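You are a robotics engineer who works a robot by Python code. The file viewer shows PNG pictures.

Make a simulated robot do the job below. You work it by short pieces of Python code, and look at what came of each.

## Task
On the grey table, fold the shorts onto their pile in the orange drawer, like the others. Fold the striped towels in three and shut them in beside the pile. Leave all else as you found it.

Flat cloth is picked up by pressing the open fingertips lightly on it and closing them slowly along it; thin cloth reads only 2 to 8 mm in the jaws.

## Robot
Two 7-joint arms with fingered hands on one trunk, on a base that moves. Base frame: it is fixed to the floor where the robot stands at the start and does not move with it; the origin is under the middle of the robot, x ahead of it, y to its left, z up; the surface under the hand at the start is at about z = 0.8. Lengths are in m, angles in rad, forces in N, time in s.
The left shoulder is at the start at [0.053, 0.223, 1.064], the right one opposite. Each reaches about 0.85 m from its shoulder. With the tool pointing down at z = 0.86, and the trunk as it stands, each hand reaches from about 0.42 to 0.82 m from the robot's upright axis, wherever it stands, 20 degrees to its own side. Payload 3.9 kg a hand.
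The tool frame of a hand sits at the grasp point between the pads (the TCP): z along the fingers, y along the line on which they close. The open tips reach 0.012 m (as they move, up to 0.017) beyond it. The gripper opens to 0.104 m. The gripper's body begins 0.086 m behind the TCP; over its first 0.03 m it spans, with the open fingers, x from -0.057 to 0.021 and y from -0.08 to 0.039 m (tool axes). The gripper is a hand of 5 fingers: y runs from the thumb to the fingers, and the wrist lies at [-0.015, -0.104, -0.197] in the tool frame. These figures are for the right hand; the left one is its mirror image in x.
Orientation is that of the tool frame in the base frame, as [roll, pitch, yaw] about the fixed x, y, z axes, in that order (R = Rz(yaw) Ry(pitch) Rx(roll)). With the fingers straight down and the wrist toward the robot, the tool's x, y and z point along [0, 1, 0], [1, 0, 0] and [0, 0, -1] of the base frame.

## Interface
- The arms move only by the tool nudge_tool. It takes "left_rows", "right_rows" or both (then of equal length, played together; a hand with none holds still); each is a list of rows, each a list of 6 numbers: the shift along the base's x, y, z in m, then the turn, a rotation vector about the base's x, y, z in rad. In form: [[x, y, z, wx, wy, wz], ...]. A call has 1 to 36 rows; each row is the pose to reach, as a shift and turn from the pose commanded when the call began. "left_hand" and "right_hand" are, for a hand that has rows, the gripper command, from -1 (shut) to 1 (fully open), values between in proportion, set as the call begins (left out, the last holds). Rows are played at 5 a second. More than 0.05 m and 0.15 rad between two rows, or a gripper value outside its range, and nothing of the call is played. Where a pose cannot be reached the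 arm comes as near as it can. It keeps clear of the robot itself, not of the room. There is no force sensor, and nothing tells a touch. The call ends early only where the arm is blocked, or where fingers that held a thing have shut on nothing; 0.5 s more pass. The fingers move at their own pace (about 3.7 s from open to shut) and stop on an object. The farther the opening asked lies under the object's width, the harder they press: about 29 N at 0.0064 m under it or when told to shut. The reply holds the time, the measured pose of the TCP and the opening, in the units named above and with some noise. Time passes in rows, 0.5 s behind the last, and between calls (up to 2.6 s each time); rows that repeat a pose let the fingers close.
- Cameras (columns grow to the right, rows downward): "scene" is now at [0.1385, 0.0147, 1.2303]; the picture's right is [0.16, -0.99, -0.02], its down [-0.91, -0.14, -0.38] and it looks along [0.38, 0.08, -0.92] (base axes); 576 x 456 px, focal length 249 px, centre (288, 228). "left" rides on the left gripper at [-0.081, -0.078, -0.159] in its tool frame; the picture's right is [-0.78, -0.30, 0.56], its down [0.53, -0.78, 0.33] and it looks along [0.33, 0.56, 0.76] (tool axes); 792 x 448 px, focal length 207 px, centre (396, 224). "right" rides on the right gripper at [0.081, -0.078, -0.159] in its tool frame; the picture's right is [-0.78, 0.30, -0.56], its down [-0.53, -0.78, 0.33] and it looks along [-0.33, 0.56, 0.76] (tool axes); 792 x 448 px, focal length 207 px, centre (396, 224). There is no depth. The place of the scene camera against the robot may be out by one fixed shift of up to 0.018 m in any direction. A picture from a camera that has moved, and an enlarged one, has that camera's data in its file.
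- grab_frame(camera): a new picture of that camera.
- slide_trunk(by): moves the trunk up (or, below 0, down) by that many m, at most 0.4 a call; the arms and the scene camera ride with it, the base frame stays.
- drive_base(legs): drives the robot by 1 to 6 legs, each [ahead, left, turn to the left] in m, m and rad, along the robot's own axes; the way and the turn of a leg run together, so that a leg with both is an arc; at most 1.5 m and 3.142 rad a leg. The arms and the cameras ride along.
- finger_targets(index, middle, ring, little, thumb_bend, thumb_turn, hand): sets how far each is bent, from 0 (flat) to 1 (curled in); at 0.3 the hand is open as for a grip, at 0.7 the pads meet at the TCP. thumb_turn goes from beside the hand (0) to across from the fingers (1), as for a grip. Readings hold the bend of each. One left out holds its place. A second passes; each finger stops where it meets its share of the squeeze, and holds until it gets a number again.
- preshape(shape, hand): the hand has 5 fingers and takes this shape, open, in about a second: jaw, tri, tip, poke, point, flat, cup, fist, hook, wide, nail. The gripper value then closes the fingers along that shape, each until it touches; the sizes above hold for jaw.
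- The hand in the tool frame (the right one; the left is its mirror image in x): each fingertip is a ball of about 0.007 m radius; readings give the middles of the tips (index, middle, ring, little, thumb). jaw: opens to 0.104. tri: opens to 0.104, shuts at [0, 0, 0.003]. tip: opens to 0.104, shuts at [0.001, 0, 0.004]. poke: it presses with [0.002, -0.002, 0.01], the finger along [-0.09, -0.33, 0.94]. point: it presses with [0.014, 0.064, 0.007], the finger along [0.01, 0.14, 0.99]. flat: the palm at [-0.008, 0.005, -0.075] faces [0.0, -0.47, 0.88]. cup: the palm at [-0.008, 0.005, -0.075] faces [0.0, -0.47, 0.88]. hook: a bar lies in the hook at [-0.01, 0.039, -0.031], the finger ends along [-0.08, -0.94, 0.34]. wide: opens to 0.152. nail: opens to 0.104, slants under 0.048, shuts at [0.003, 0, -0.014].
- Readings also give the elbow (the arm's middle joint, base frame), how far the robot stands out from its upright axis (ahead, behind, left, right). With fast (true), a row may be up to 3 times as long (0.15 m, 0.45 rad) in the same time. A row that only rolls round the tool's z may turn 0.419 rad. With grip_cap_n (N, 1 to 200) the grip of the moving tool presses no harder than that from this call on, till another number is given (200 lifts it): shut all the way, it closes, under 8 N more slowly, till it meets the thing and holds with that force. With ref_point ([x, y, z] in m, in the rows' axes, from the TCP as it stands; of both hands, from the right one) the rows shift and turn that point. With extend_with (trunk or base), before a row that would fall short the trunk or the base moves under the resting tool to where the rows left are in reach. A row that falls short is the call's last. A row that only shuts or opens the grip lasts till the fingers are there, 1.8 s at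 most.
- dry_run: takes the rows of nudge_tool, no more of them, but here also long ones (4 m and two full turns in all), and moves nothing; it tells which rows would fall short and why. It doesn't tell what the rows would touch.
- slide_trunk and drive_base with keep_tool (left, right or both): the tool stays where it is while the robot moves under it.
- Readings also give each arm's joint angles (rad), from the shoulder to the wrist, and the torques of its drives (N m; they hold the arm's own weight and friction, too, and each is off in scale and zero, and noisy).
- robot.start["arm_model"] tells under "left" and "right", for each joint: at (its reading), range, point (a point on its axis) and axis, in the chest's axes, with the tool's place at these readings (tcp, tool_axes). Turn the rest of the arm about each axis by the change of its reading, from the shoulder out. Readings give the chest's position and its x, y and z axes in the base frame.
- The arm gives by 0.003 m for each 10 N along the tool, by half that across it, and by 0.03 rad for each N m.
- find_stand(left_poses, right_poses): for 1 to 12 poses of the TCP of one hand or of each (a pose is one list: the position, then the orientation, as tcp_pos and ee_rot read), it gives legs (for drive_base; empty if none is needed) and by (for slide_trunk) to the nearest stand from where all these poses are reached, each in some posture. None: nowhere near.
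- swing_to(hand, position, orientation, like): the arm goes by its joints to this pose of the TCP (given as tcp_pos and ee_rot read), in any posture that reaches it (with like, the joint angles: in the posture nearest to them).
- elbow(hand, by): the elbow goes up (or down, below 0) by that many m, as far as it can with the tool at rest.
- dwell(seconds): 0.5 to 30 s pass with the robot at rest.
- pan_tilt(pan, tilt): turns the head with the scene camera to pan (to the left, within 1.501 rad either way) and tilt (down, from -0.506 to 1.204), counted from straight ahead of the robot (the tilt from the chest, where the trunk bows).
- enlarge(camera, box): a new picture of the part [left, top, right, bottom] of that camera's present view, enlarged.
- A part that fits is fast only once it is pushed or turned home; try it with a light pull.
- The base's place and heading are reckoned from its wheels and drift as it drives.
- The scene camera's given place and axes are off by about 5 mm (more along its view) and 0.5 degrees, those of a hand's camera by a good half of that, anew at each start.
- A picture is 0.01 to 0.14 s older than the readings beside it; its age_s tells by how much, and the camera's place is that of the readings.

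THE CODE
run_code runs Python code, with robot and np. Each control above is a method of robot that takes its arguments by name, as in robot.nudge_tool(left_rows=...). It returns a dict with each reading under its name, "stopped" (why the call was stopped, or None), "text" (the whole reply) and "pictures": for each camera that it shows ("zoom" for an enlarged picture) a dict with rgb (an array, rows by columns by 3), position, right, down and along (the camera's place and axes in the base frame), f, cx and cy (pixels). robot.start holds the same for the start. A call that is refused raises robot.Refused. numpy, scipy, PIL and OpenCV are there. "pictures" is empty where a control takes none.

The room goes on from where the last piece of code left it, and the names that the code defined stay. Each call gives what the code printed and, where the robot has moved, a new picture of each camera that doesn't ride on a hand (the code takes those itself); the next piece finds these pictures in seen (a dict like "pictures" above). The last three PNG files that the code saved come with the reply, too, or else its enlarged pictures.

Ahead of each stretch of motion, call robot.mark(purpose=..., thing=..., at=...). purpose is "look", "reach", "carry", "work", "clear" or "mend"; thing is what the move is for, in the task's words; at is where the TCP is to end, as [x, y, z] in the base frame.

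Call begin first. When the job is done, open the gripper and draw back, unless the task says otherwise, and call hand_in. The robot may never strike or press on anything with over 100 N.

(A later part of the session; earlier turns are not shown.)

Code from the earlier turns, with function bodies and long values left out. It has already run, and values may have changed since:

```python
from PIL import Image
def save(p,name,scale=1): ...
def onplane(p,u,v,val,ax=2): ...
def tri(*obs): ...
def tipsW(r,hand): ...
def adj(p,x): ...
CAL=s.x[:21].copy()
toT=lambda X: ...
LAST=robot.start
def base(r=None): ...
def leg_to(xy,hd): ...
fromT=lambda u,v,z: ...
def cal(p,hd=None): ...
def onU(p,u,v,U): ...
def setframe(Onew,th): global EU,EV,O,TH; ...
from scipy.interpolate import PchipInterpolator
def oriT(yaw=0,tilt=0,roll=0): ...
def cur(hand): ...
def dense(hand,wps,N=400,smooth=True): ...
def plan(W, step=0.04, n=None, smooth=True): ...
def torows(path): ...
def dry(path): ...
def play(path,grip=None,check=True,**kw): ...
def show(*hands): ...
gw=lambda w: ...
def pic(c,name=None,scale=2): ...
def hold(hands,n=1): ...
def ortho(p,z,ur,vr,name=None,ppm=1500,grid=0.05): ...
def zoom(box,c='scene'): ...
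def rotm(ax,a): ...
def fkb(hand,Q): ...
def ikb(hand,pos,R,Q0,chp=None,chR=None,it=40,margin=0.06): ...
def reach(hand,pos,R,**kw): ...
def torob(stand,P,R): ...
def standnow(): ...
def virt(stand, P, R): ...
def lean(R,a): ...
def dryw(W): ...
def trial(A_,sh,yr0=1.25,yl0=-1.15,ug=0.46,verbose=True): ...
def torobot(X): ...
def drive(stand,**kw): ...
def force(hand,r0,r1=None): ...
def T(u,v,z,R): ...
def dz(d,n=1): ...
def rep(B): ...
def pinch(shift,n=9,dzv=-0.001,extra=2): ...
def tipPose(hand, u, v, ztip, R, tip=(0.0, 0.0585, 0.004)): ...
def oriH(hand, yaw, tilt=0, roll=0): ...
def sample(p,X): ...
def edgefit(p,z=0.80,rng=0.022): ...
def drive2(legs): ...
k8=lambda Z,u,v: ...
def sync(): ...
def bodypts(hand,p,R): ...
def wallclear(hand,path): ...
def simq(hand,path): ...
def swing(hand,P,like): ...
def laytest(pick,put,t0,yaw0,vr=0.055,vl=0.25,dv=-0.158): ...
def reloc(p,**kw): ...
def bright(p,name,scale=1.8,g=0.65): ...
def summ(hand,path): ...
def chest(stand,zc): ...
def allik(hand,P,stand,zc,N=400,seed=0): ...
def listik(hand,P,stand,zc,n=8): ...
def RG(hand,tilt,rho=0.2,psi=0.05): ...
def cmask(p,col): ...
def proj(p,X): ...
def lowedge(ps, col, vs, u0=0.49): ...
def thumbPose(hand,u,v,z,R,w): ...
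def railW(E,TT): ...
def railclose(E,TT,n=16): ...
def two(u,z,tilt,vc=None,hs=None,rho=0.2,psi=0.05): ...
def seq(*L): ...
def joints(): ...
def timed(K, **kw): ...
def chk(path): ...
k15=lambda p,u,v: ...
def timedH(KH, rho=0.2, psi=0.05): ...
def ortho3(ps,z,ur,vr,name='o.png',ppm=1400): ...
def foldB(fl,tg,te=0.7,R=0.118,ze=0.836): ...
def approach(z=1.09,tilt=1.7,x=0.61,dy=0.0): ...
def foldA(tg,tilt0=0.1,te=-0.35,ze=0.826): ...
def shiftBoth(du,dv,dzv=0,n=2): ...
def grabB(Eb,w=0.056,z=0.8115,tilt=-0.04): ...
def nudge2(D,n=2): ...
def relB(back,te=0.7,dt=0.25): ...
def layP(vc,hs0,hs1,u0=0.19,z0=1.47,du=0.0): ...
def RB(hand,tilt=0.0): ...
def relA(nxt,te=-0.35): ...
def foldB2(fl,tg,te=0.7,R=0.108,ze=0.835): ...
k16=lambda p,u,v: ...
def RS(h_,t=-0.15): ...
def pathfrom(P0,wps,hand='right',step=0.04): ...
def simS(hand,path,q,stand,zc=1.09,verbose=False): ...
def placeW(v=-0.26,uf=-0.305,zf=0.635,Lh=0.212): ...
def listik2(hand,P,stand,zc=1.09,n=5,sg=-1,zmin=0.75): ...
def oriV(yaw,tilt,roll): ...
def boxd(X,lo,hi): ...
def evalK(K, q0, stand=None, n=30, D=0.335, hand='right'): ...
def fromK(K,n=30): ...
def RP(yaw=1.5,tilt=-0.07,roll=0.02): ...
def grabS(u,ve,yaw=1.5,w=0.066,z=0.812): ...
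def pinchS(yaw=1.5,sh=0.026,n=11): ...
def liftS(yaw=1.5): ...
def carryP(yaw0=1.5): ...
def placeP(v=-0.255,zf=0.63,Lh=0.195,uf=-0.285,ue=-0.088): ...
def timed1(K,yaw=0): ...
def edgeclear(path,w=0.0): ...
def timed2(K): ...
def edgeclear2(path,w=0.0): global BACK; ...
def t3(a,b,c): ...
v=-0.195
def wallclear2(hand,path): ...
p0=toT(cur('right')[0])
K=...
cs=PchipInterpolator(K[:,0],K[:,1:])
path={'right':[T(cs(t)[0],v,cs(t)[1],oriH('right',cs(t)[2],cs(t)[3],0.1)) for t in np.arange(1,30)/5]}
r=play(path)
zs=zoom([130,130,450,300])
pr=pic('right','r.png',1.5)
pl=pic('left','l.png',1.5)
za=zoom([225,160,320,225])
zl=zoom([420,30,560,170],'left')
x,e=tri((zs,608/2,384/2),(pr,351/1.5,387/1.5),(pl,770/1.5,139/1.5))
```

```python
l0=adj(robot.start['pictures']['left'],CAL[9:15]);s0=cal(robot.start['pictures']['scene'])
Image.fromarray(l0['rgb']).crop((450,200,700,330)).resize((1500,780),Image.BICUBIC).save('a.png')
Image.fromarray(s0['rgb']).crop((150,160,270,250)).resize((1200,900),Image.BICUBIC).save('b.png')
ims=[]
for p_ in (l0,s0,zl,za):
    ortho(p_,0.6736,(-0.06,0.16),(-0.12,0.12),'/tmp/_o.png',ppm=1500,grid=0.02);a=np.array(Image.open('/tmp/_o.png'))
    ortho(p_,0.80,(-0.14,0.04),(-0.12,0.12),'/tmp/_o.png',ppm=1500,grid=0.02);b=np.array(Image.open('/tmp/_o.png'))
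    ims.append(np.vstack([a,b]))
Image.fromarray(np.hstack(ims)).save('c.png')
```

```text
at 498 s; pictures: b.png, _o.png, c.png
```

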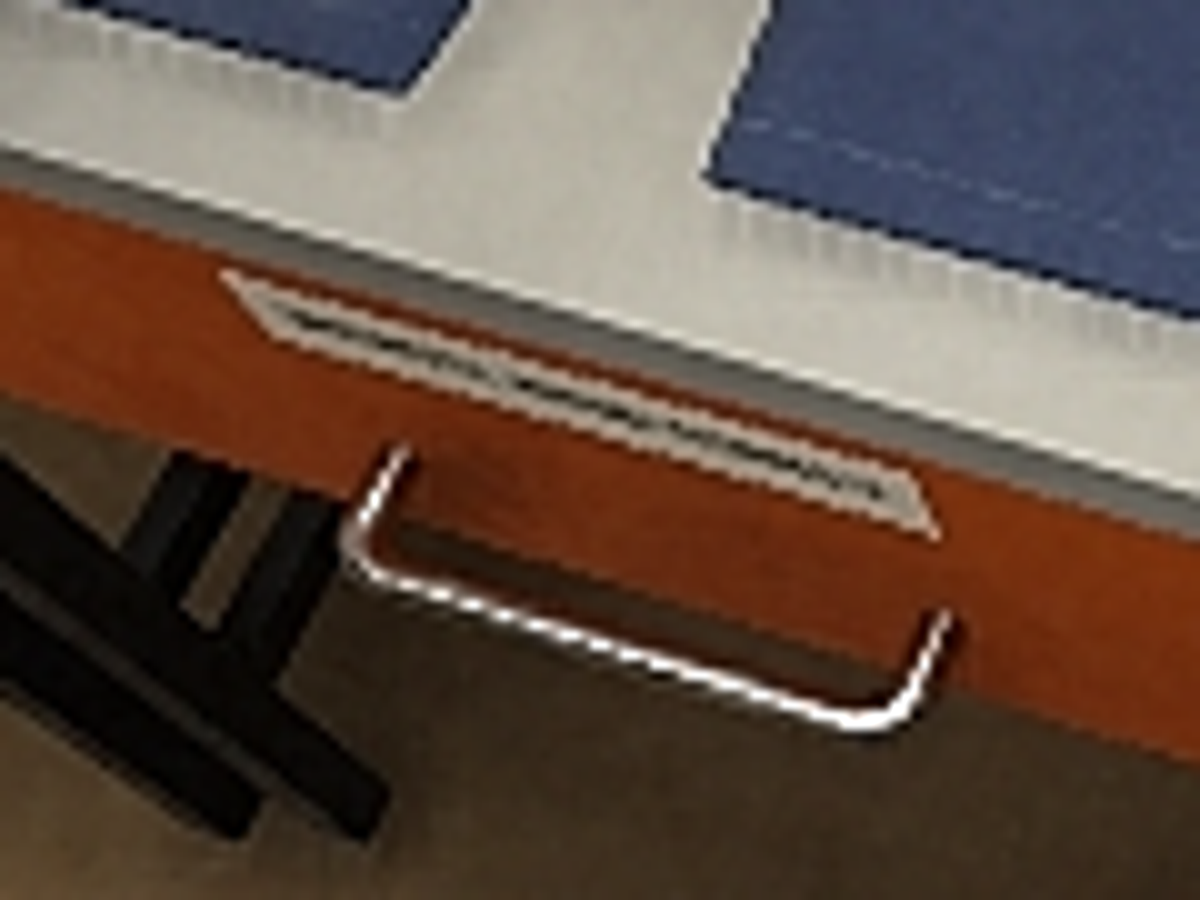

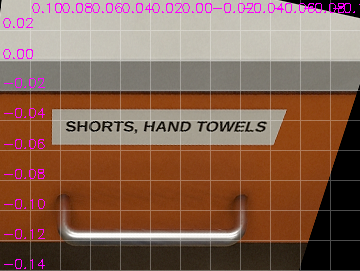

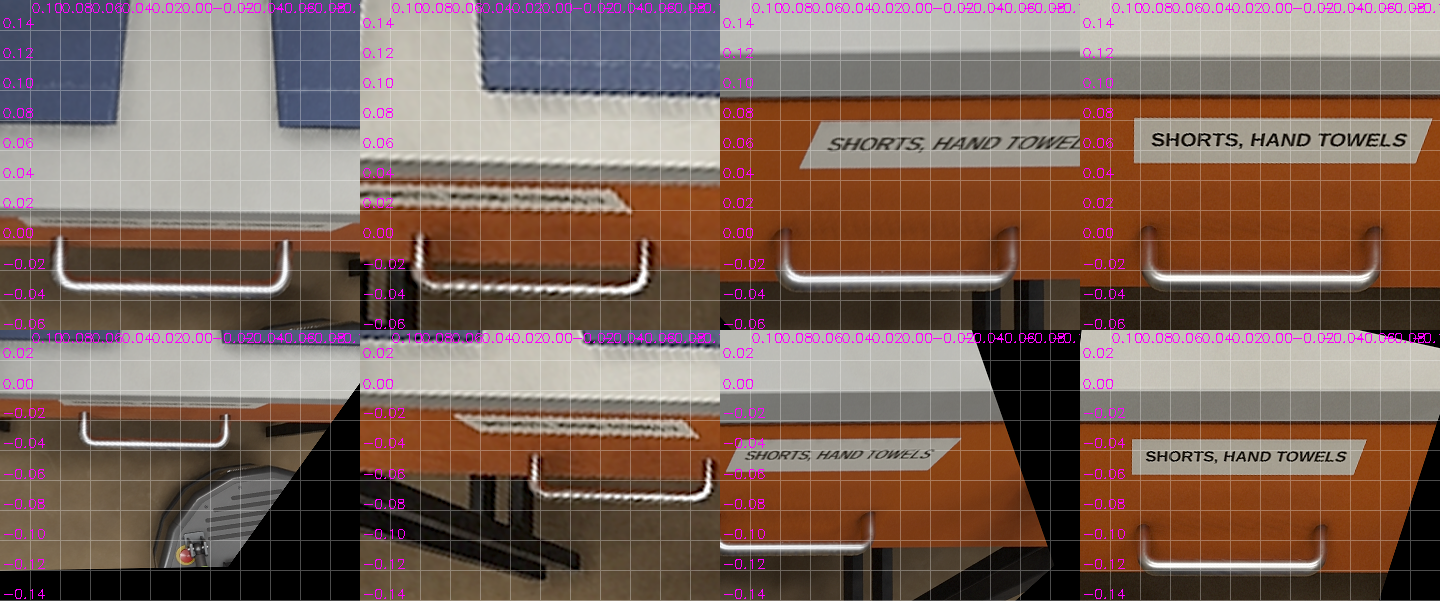

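```python
robot.mark(purpose='clear',thing='orange drawer',at=list(map(float,fromT(-0.20,-0.21,0.82))))
p0=toT(cur('right')[0])
K=np.array([(0,p0[0],v,p0[2],0.2,1.05),(0.6,-0.04,v,0.731,0.2,1.04),(1.4,-0.105,-0.2,0.748,0.22,0.95),(2.4,-0.175,-0.207,0.795,0.26,0.75),(3.4,-0.20,-0.21,0.82,0.28,0.65)])
cs=PchipInterpolator(K[:,0],K[:,1:])
path={'right':[T(*cs(t)[:3],oriH('right',cs(t)[3],cs(t)[4],0.1)) for t in np.arange(1,18)/5]}
chk(path)
r=play(path,{'right':1});print(r.get('stopped'));show()
ps=pic('scene','s.png');za=zoom([225,160,320,225]);ortho(za,0.6736,(-0.06,0.16),(-0.12,0.12),'o.png',ppm=2500,grid=0.02);pr=pic('right','r.png',1.5)
```

```text
right 17 step 0.019 rot 0.048 ('err 0.0000', 'qmin', array([ 0.69,  1.  , -1.52,  1.52, -1.47, -0.96,  2.48]), 'qmax', array([ 0.77,  1.71, -1.47,  2.33, -1.15, -0.61,  2.76]), 'elbow zmin 0.934', 'wrist zmin 0.736', 'qend', array([ 0.74,  1.71, -1.47,  2.33, -1.15, -0.61,  2.48]))
every row is in reach
None
left T [-0.2096  0.2698  0.8924] err [ 0.0001  0.0001 -0.0002] rot [0. 0. 0.] w 0.0601 tq [9.67, -2.37, 5.96, -0.3, -0.68, 0.34, 0.04]
right T [-0.1983 -0.2102  0.8195] err [ 0.0017 -0.0004 -0.0005] rot [ 0.001 -0.001 -0.005] w 0.103 tq [4.13, 10.21, 4.57, 2.44, -0.52, -0.78, 0.07]
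at 501 s; pictures: scene, s.png, o.png, r.png
```

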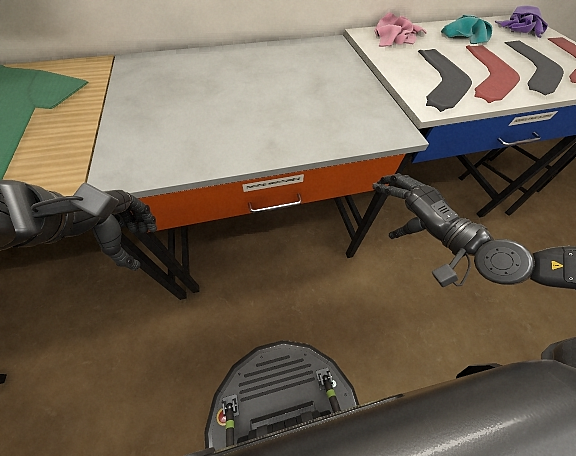

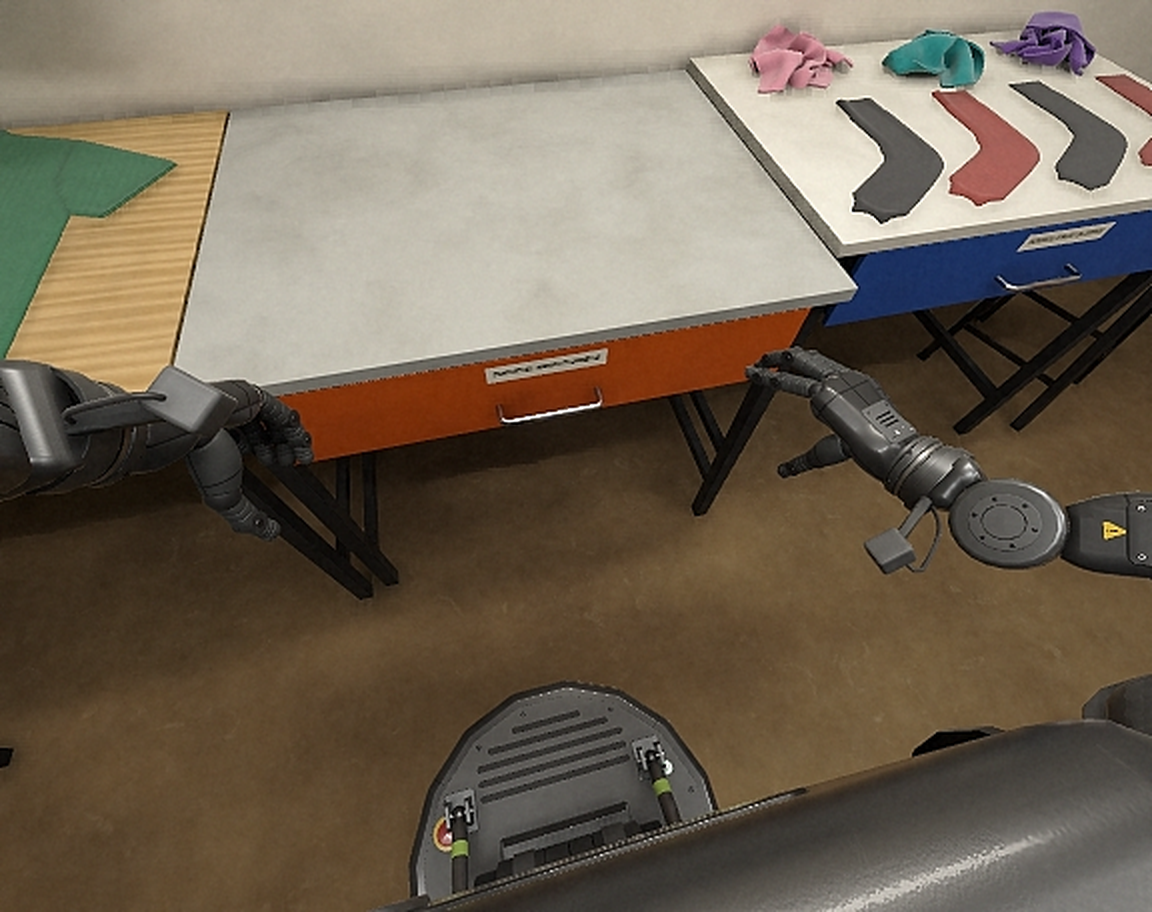

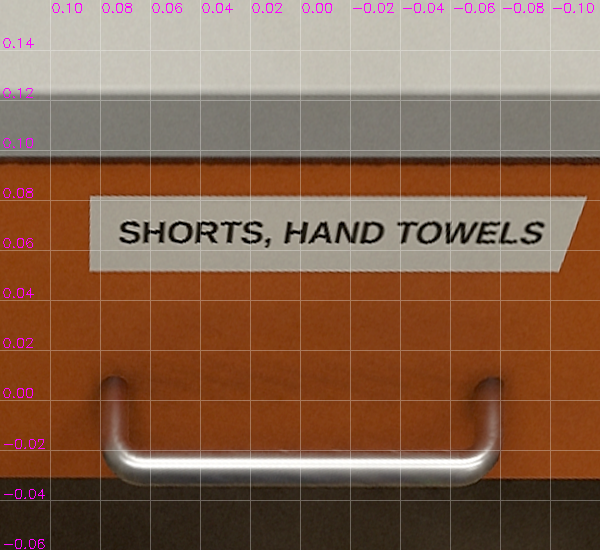

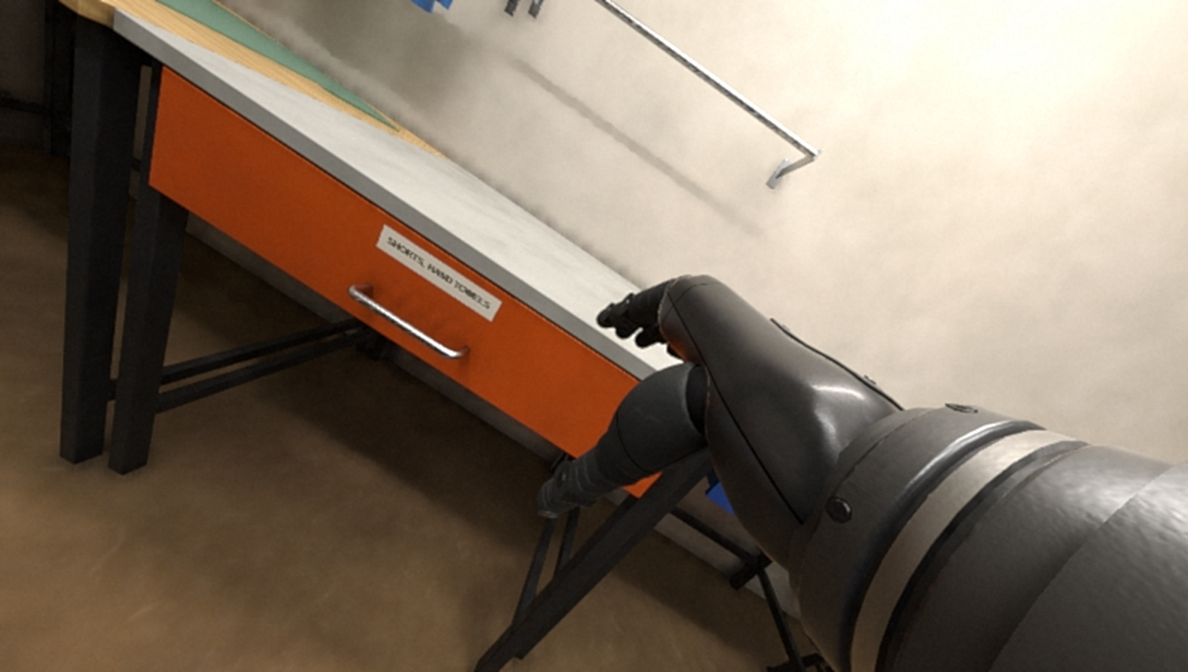

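Request:
hand_in()

```text
Handed in.
```

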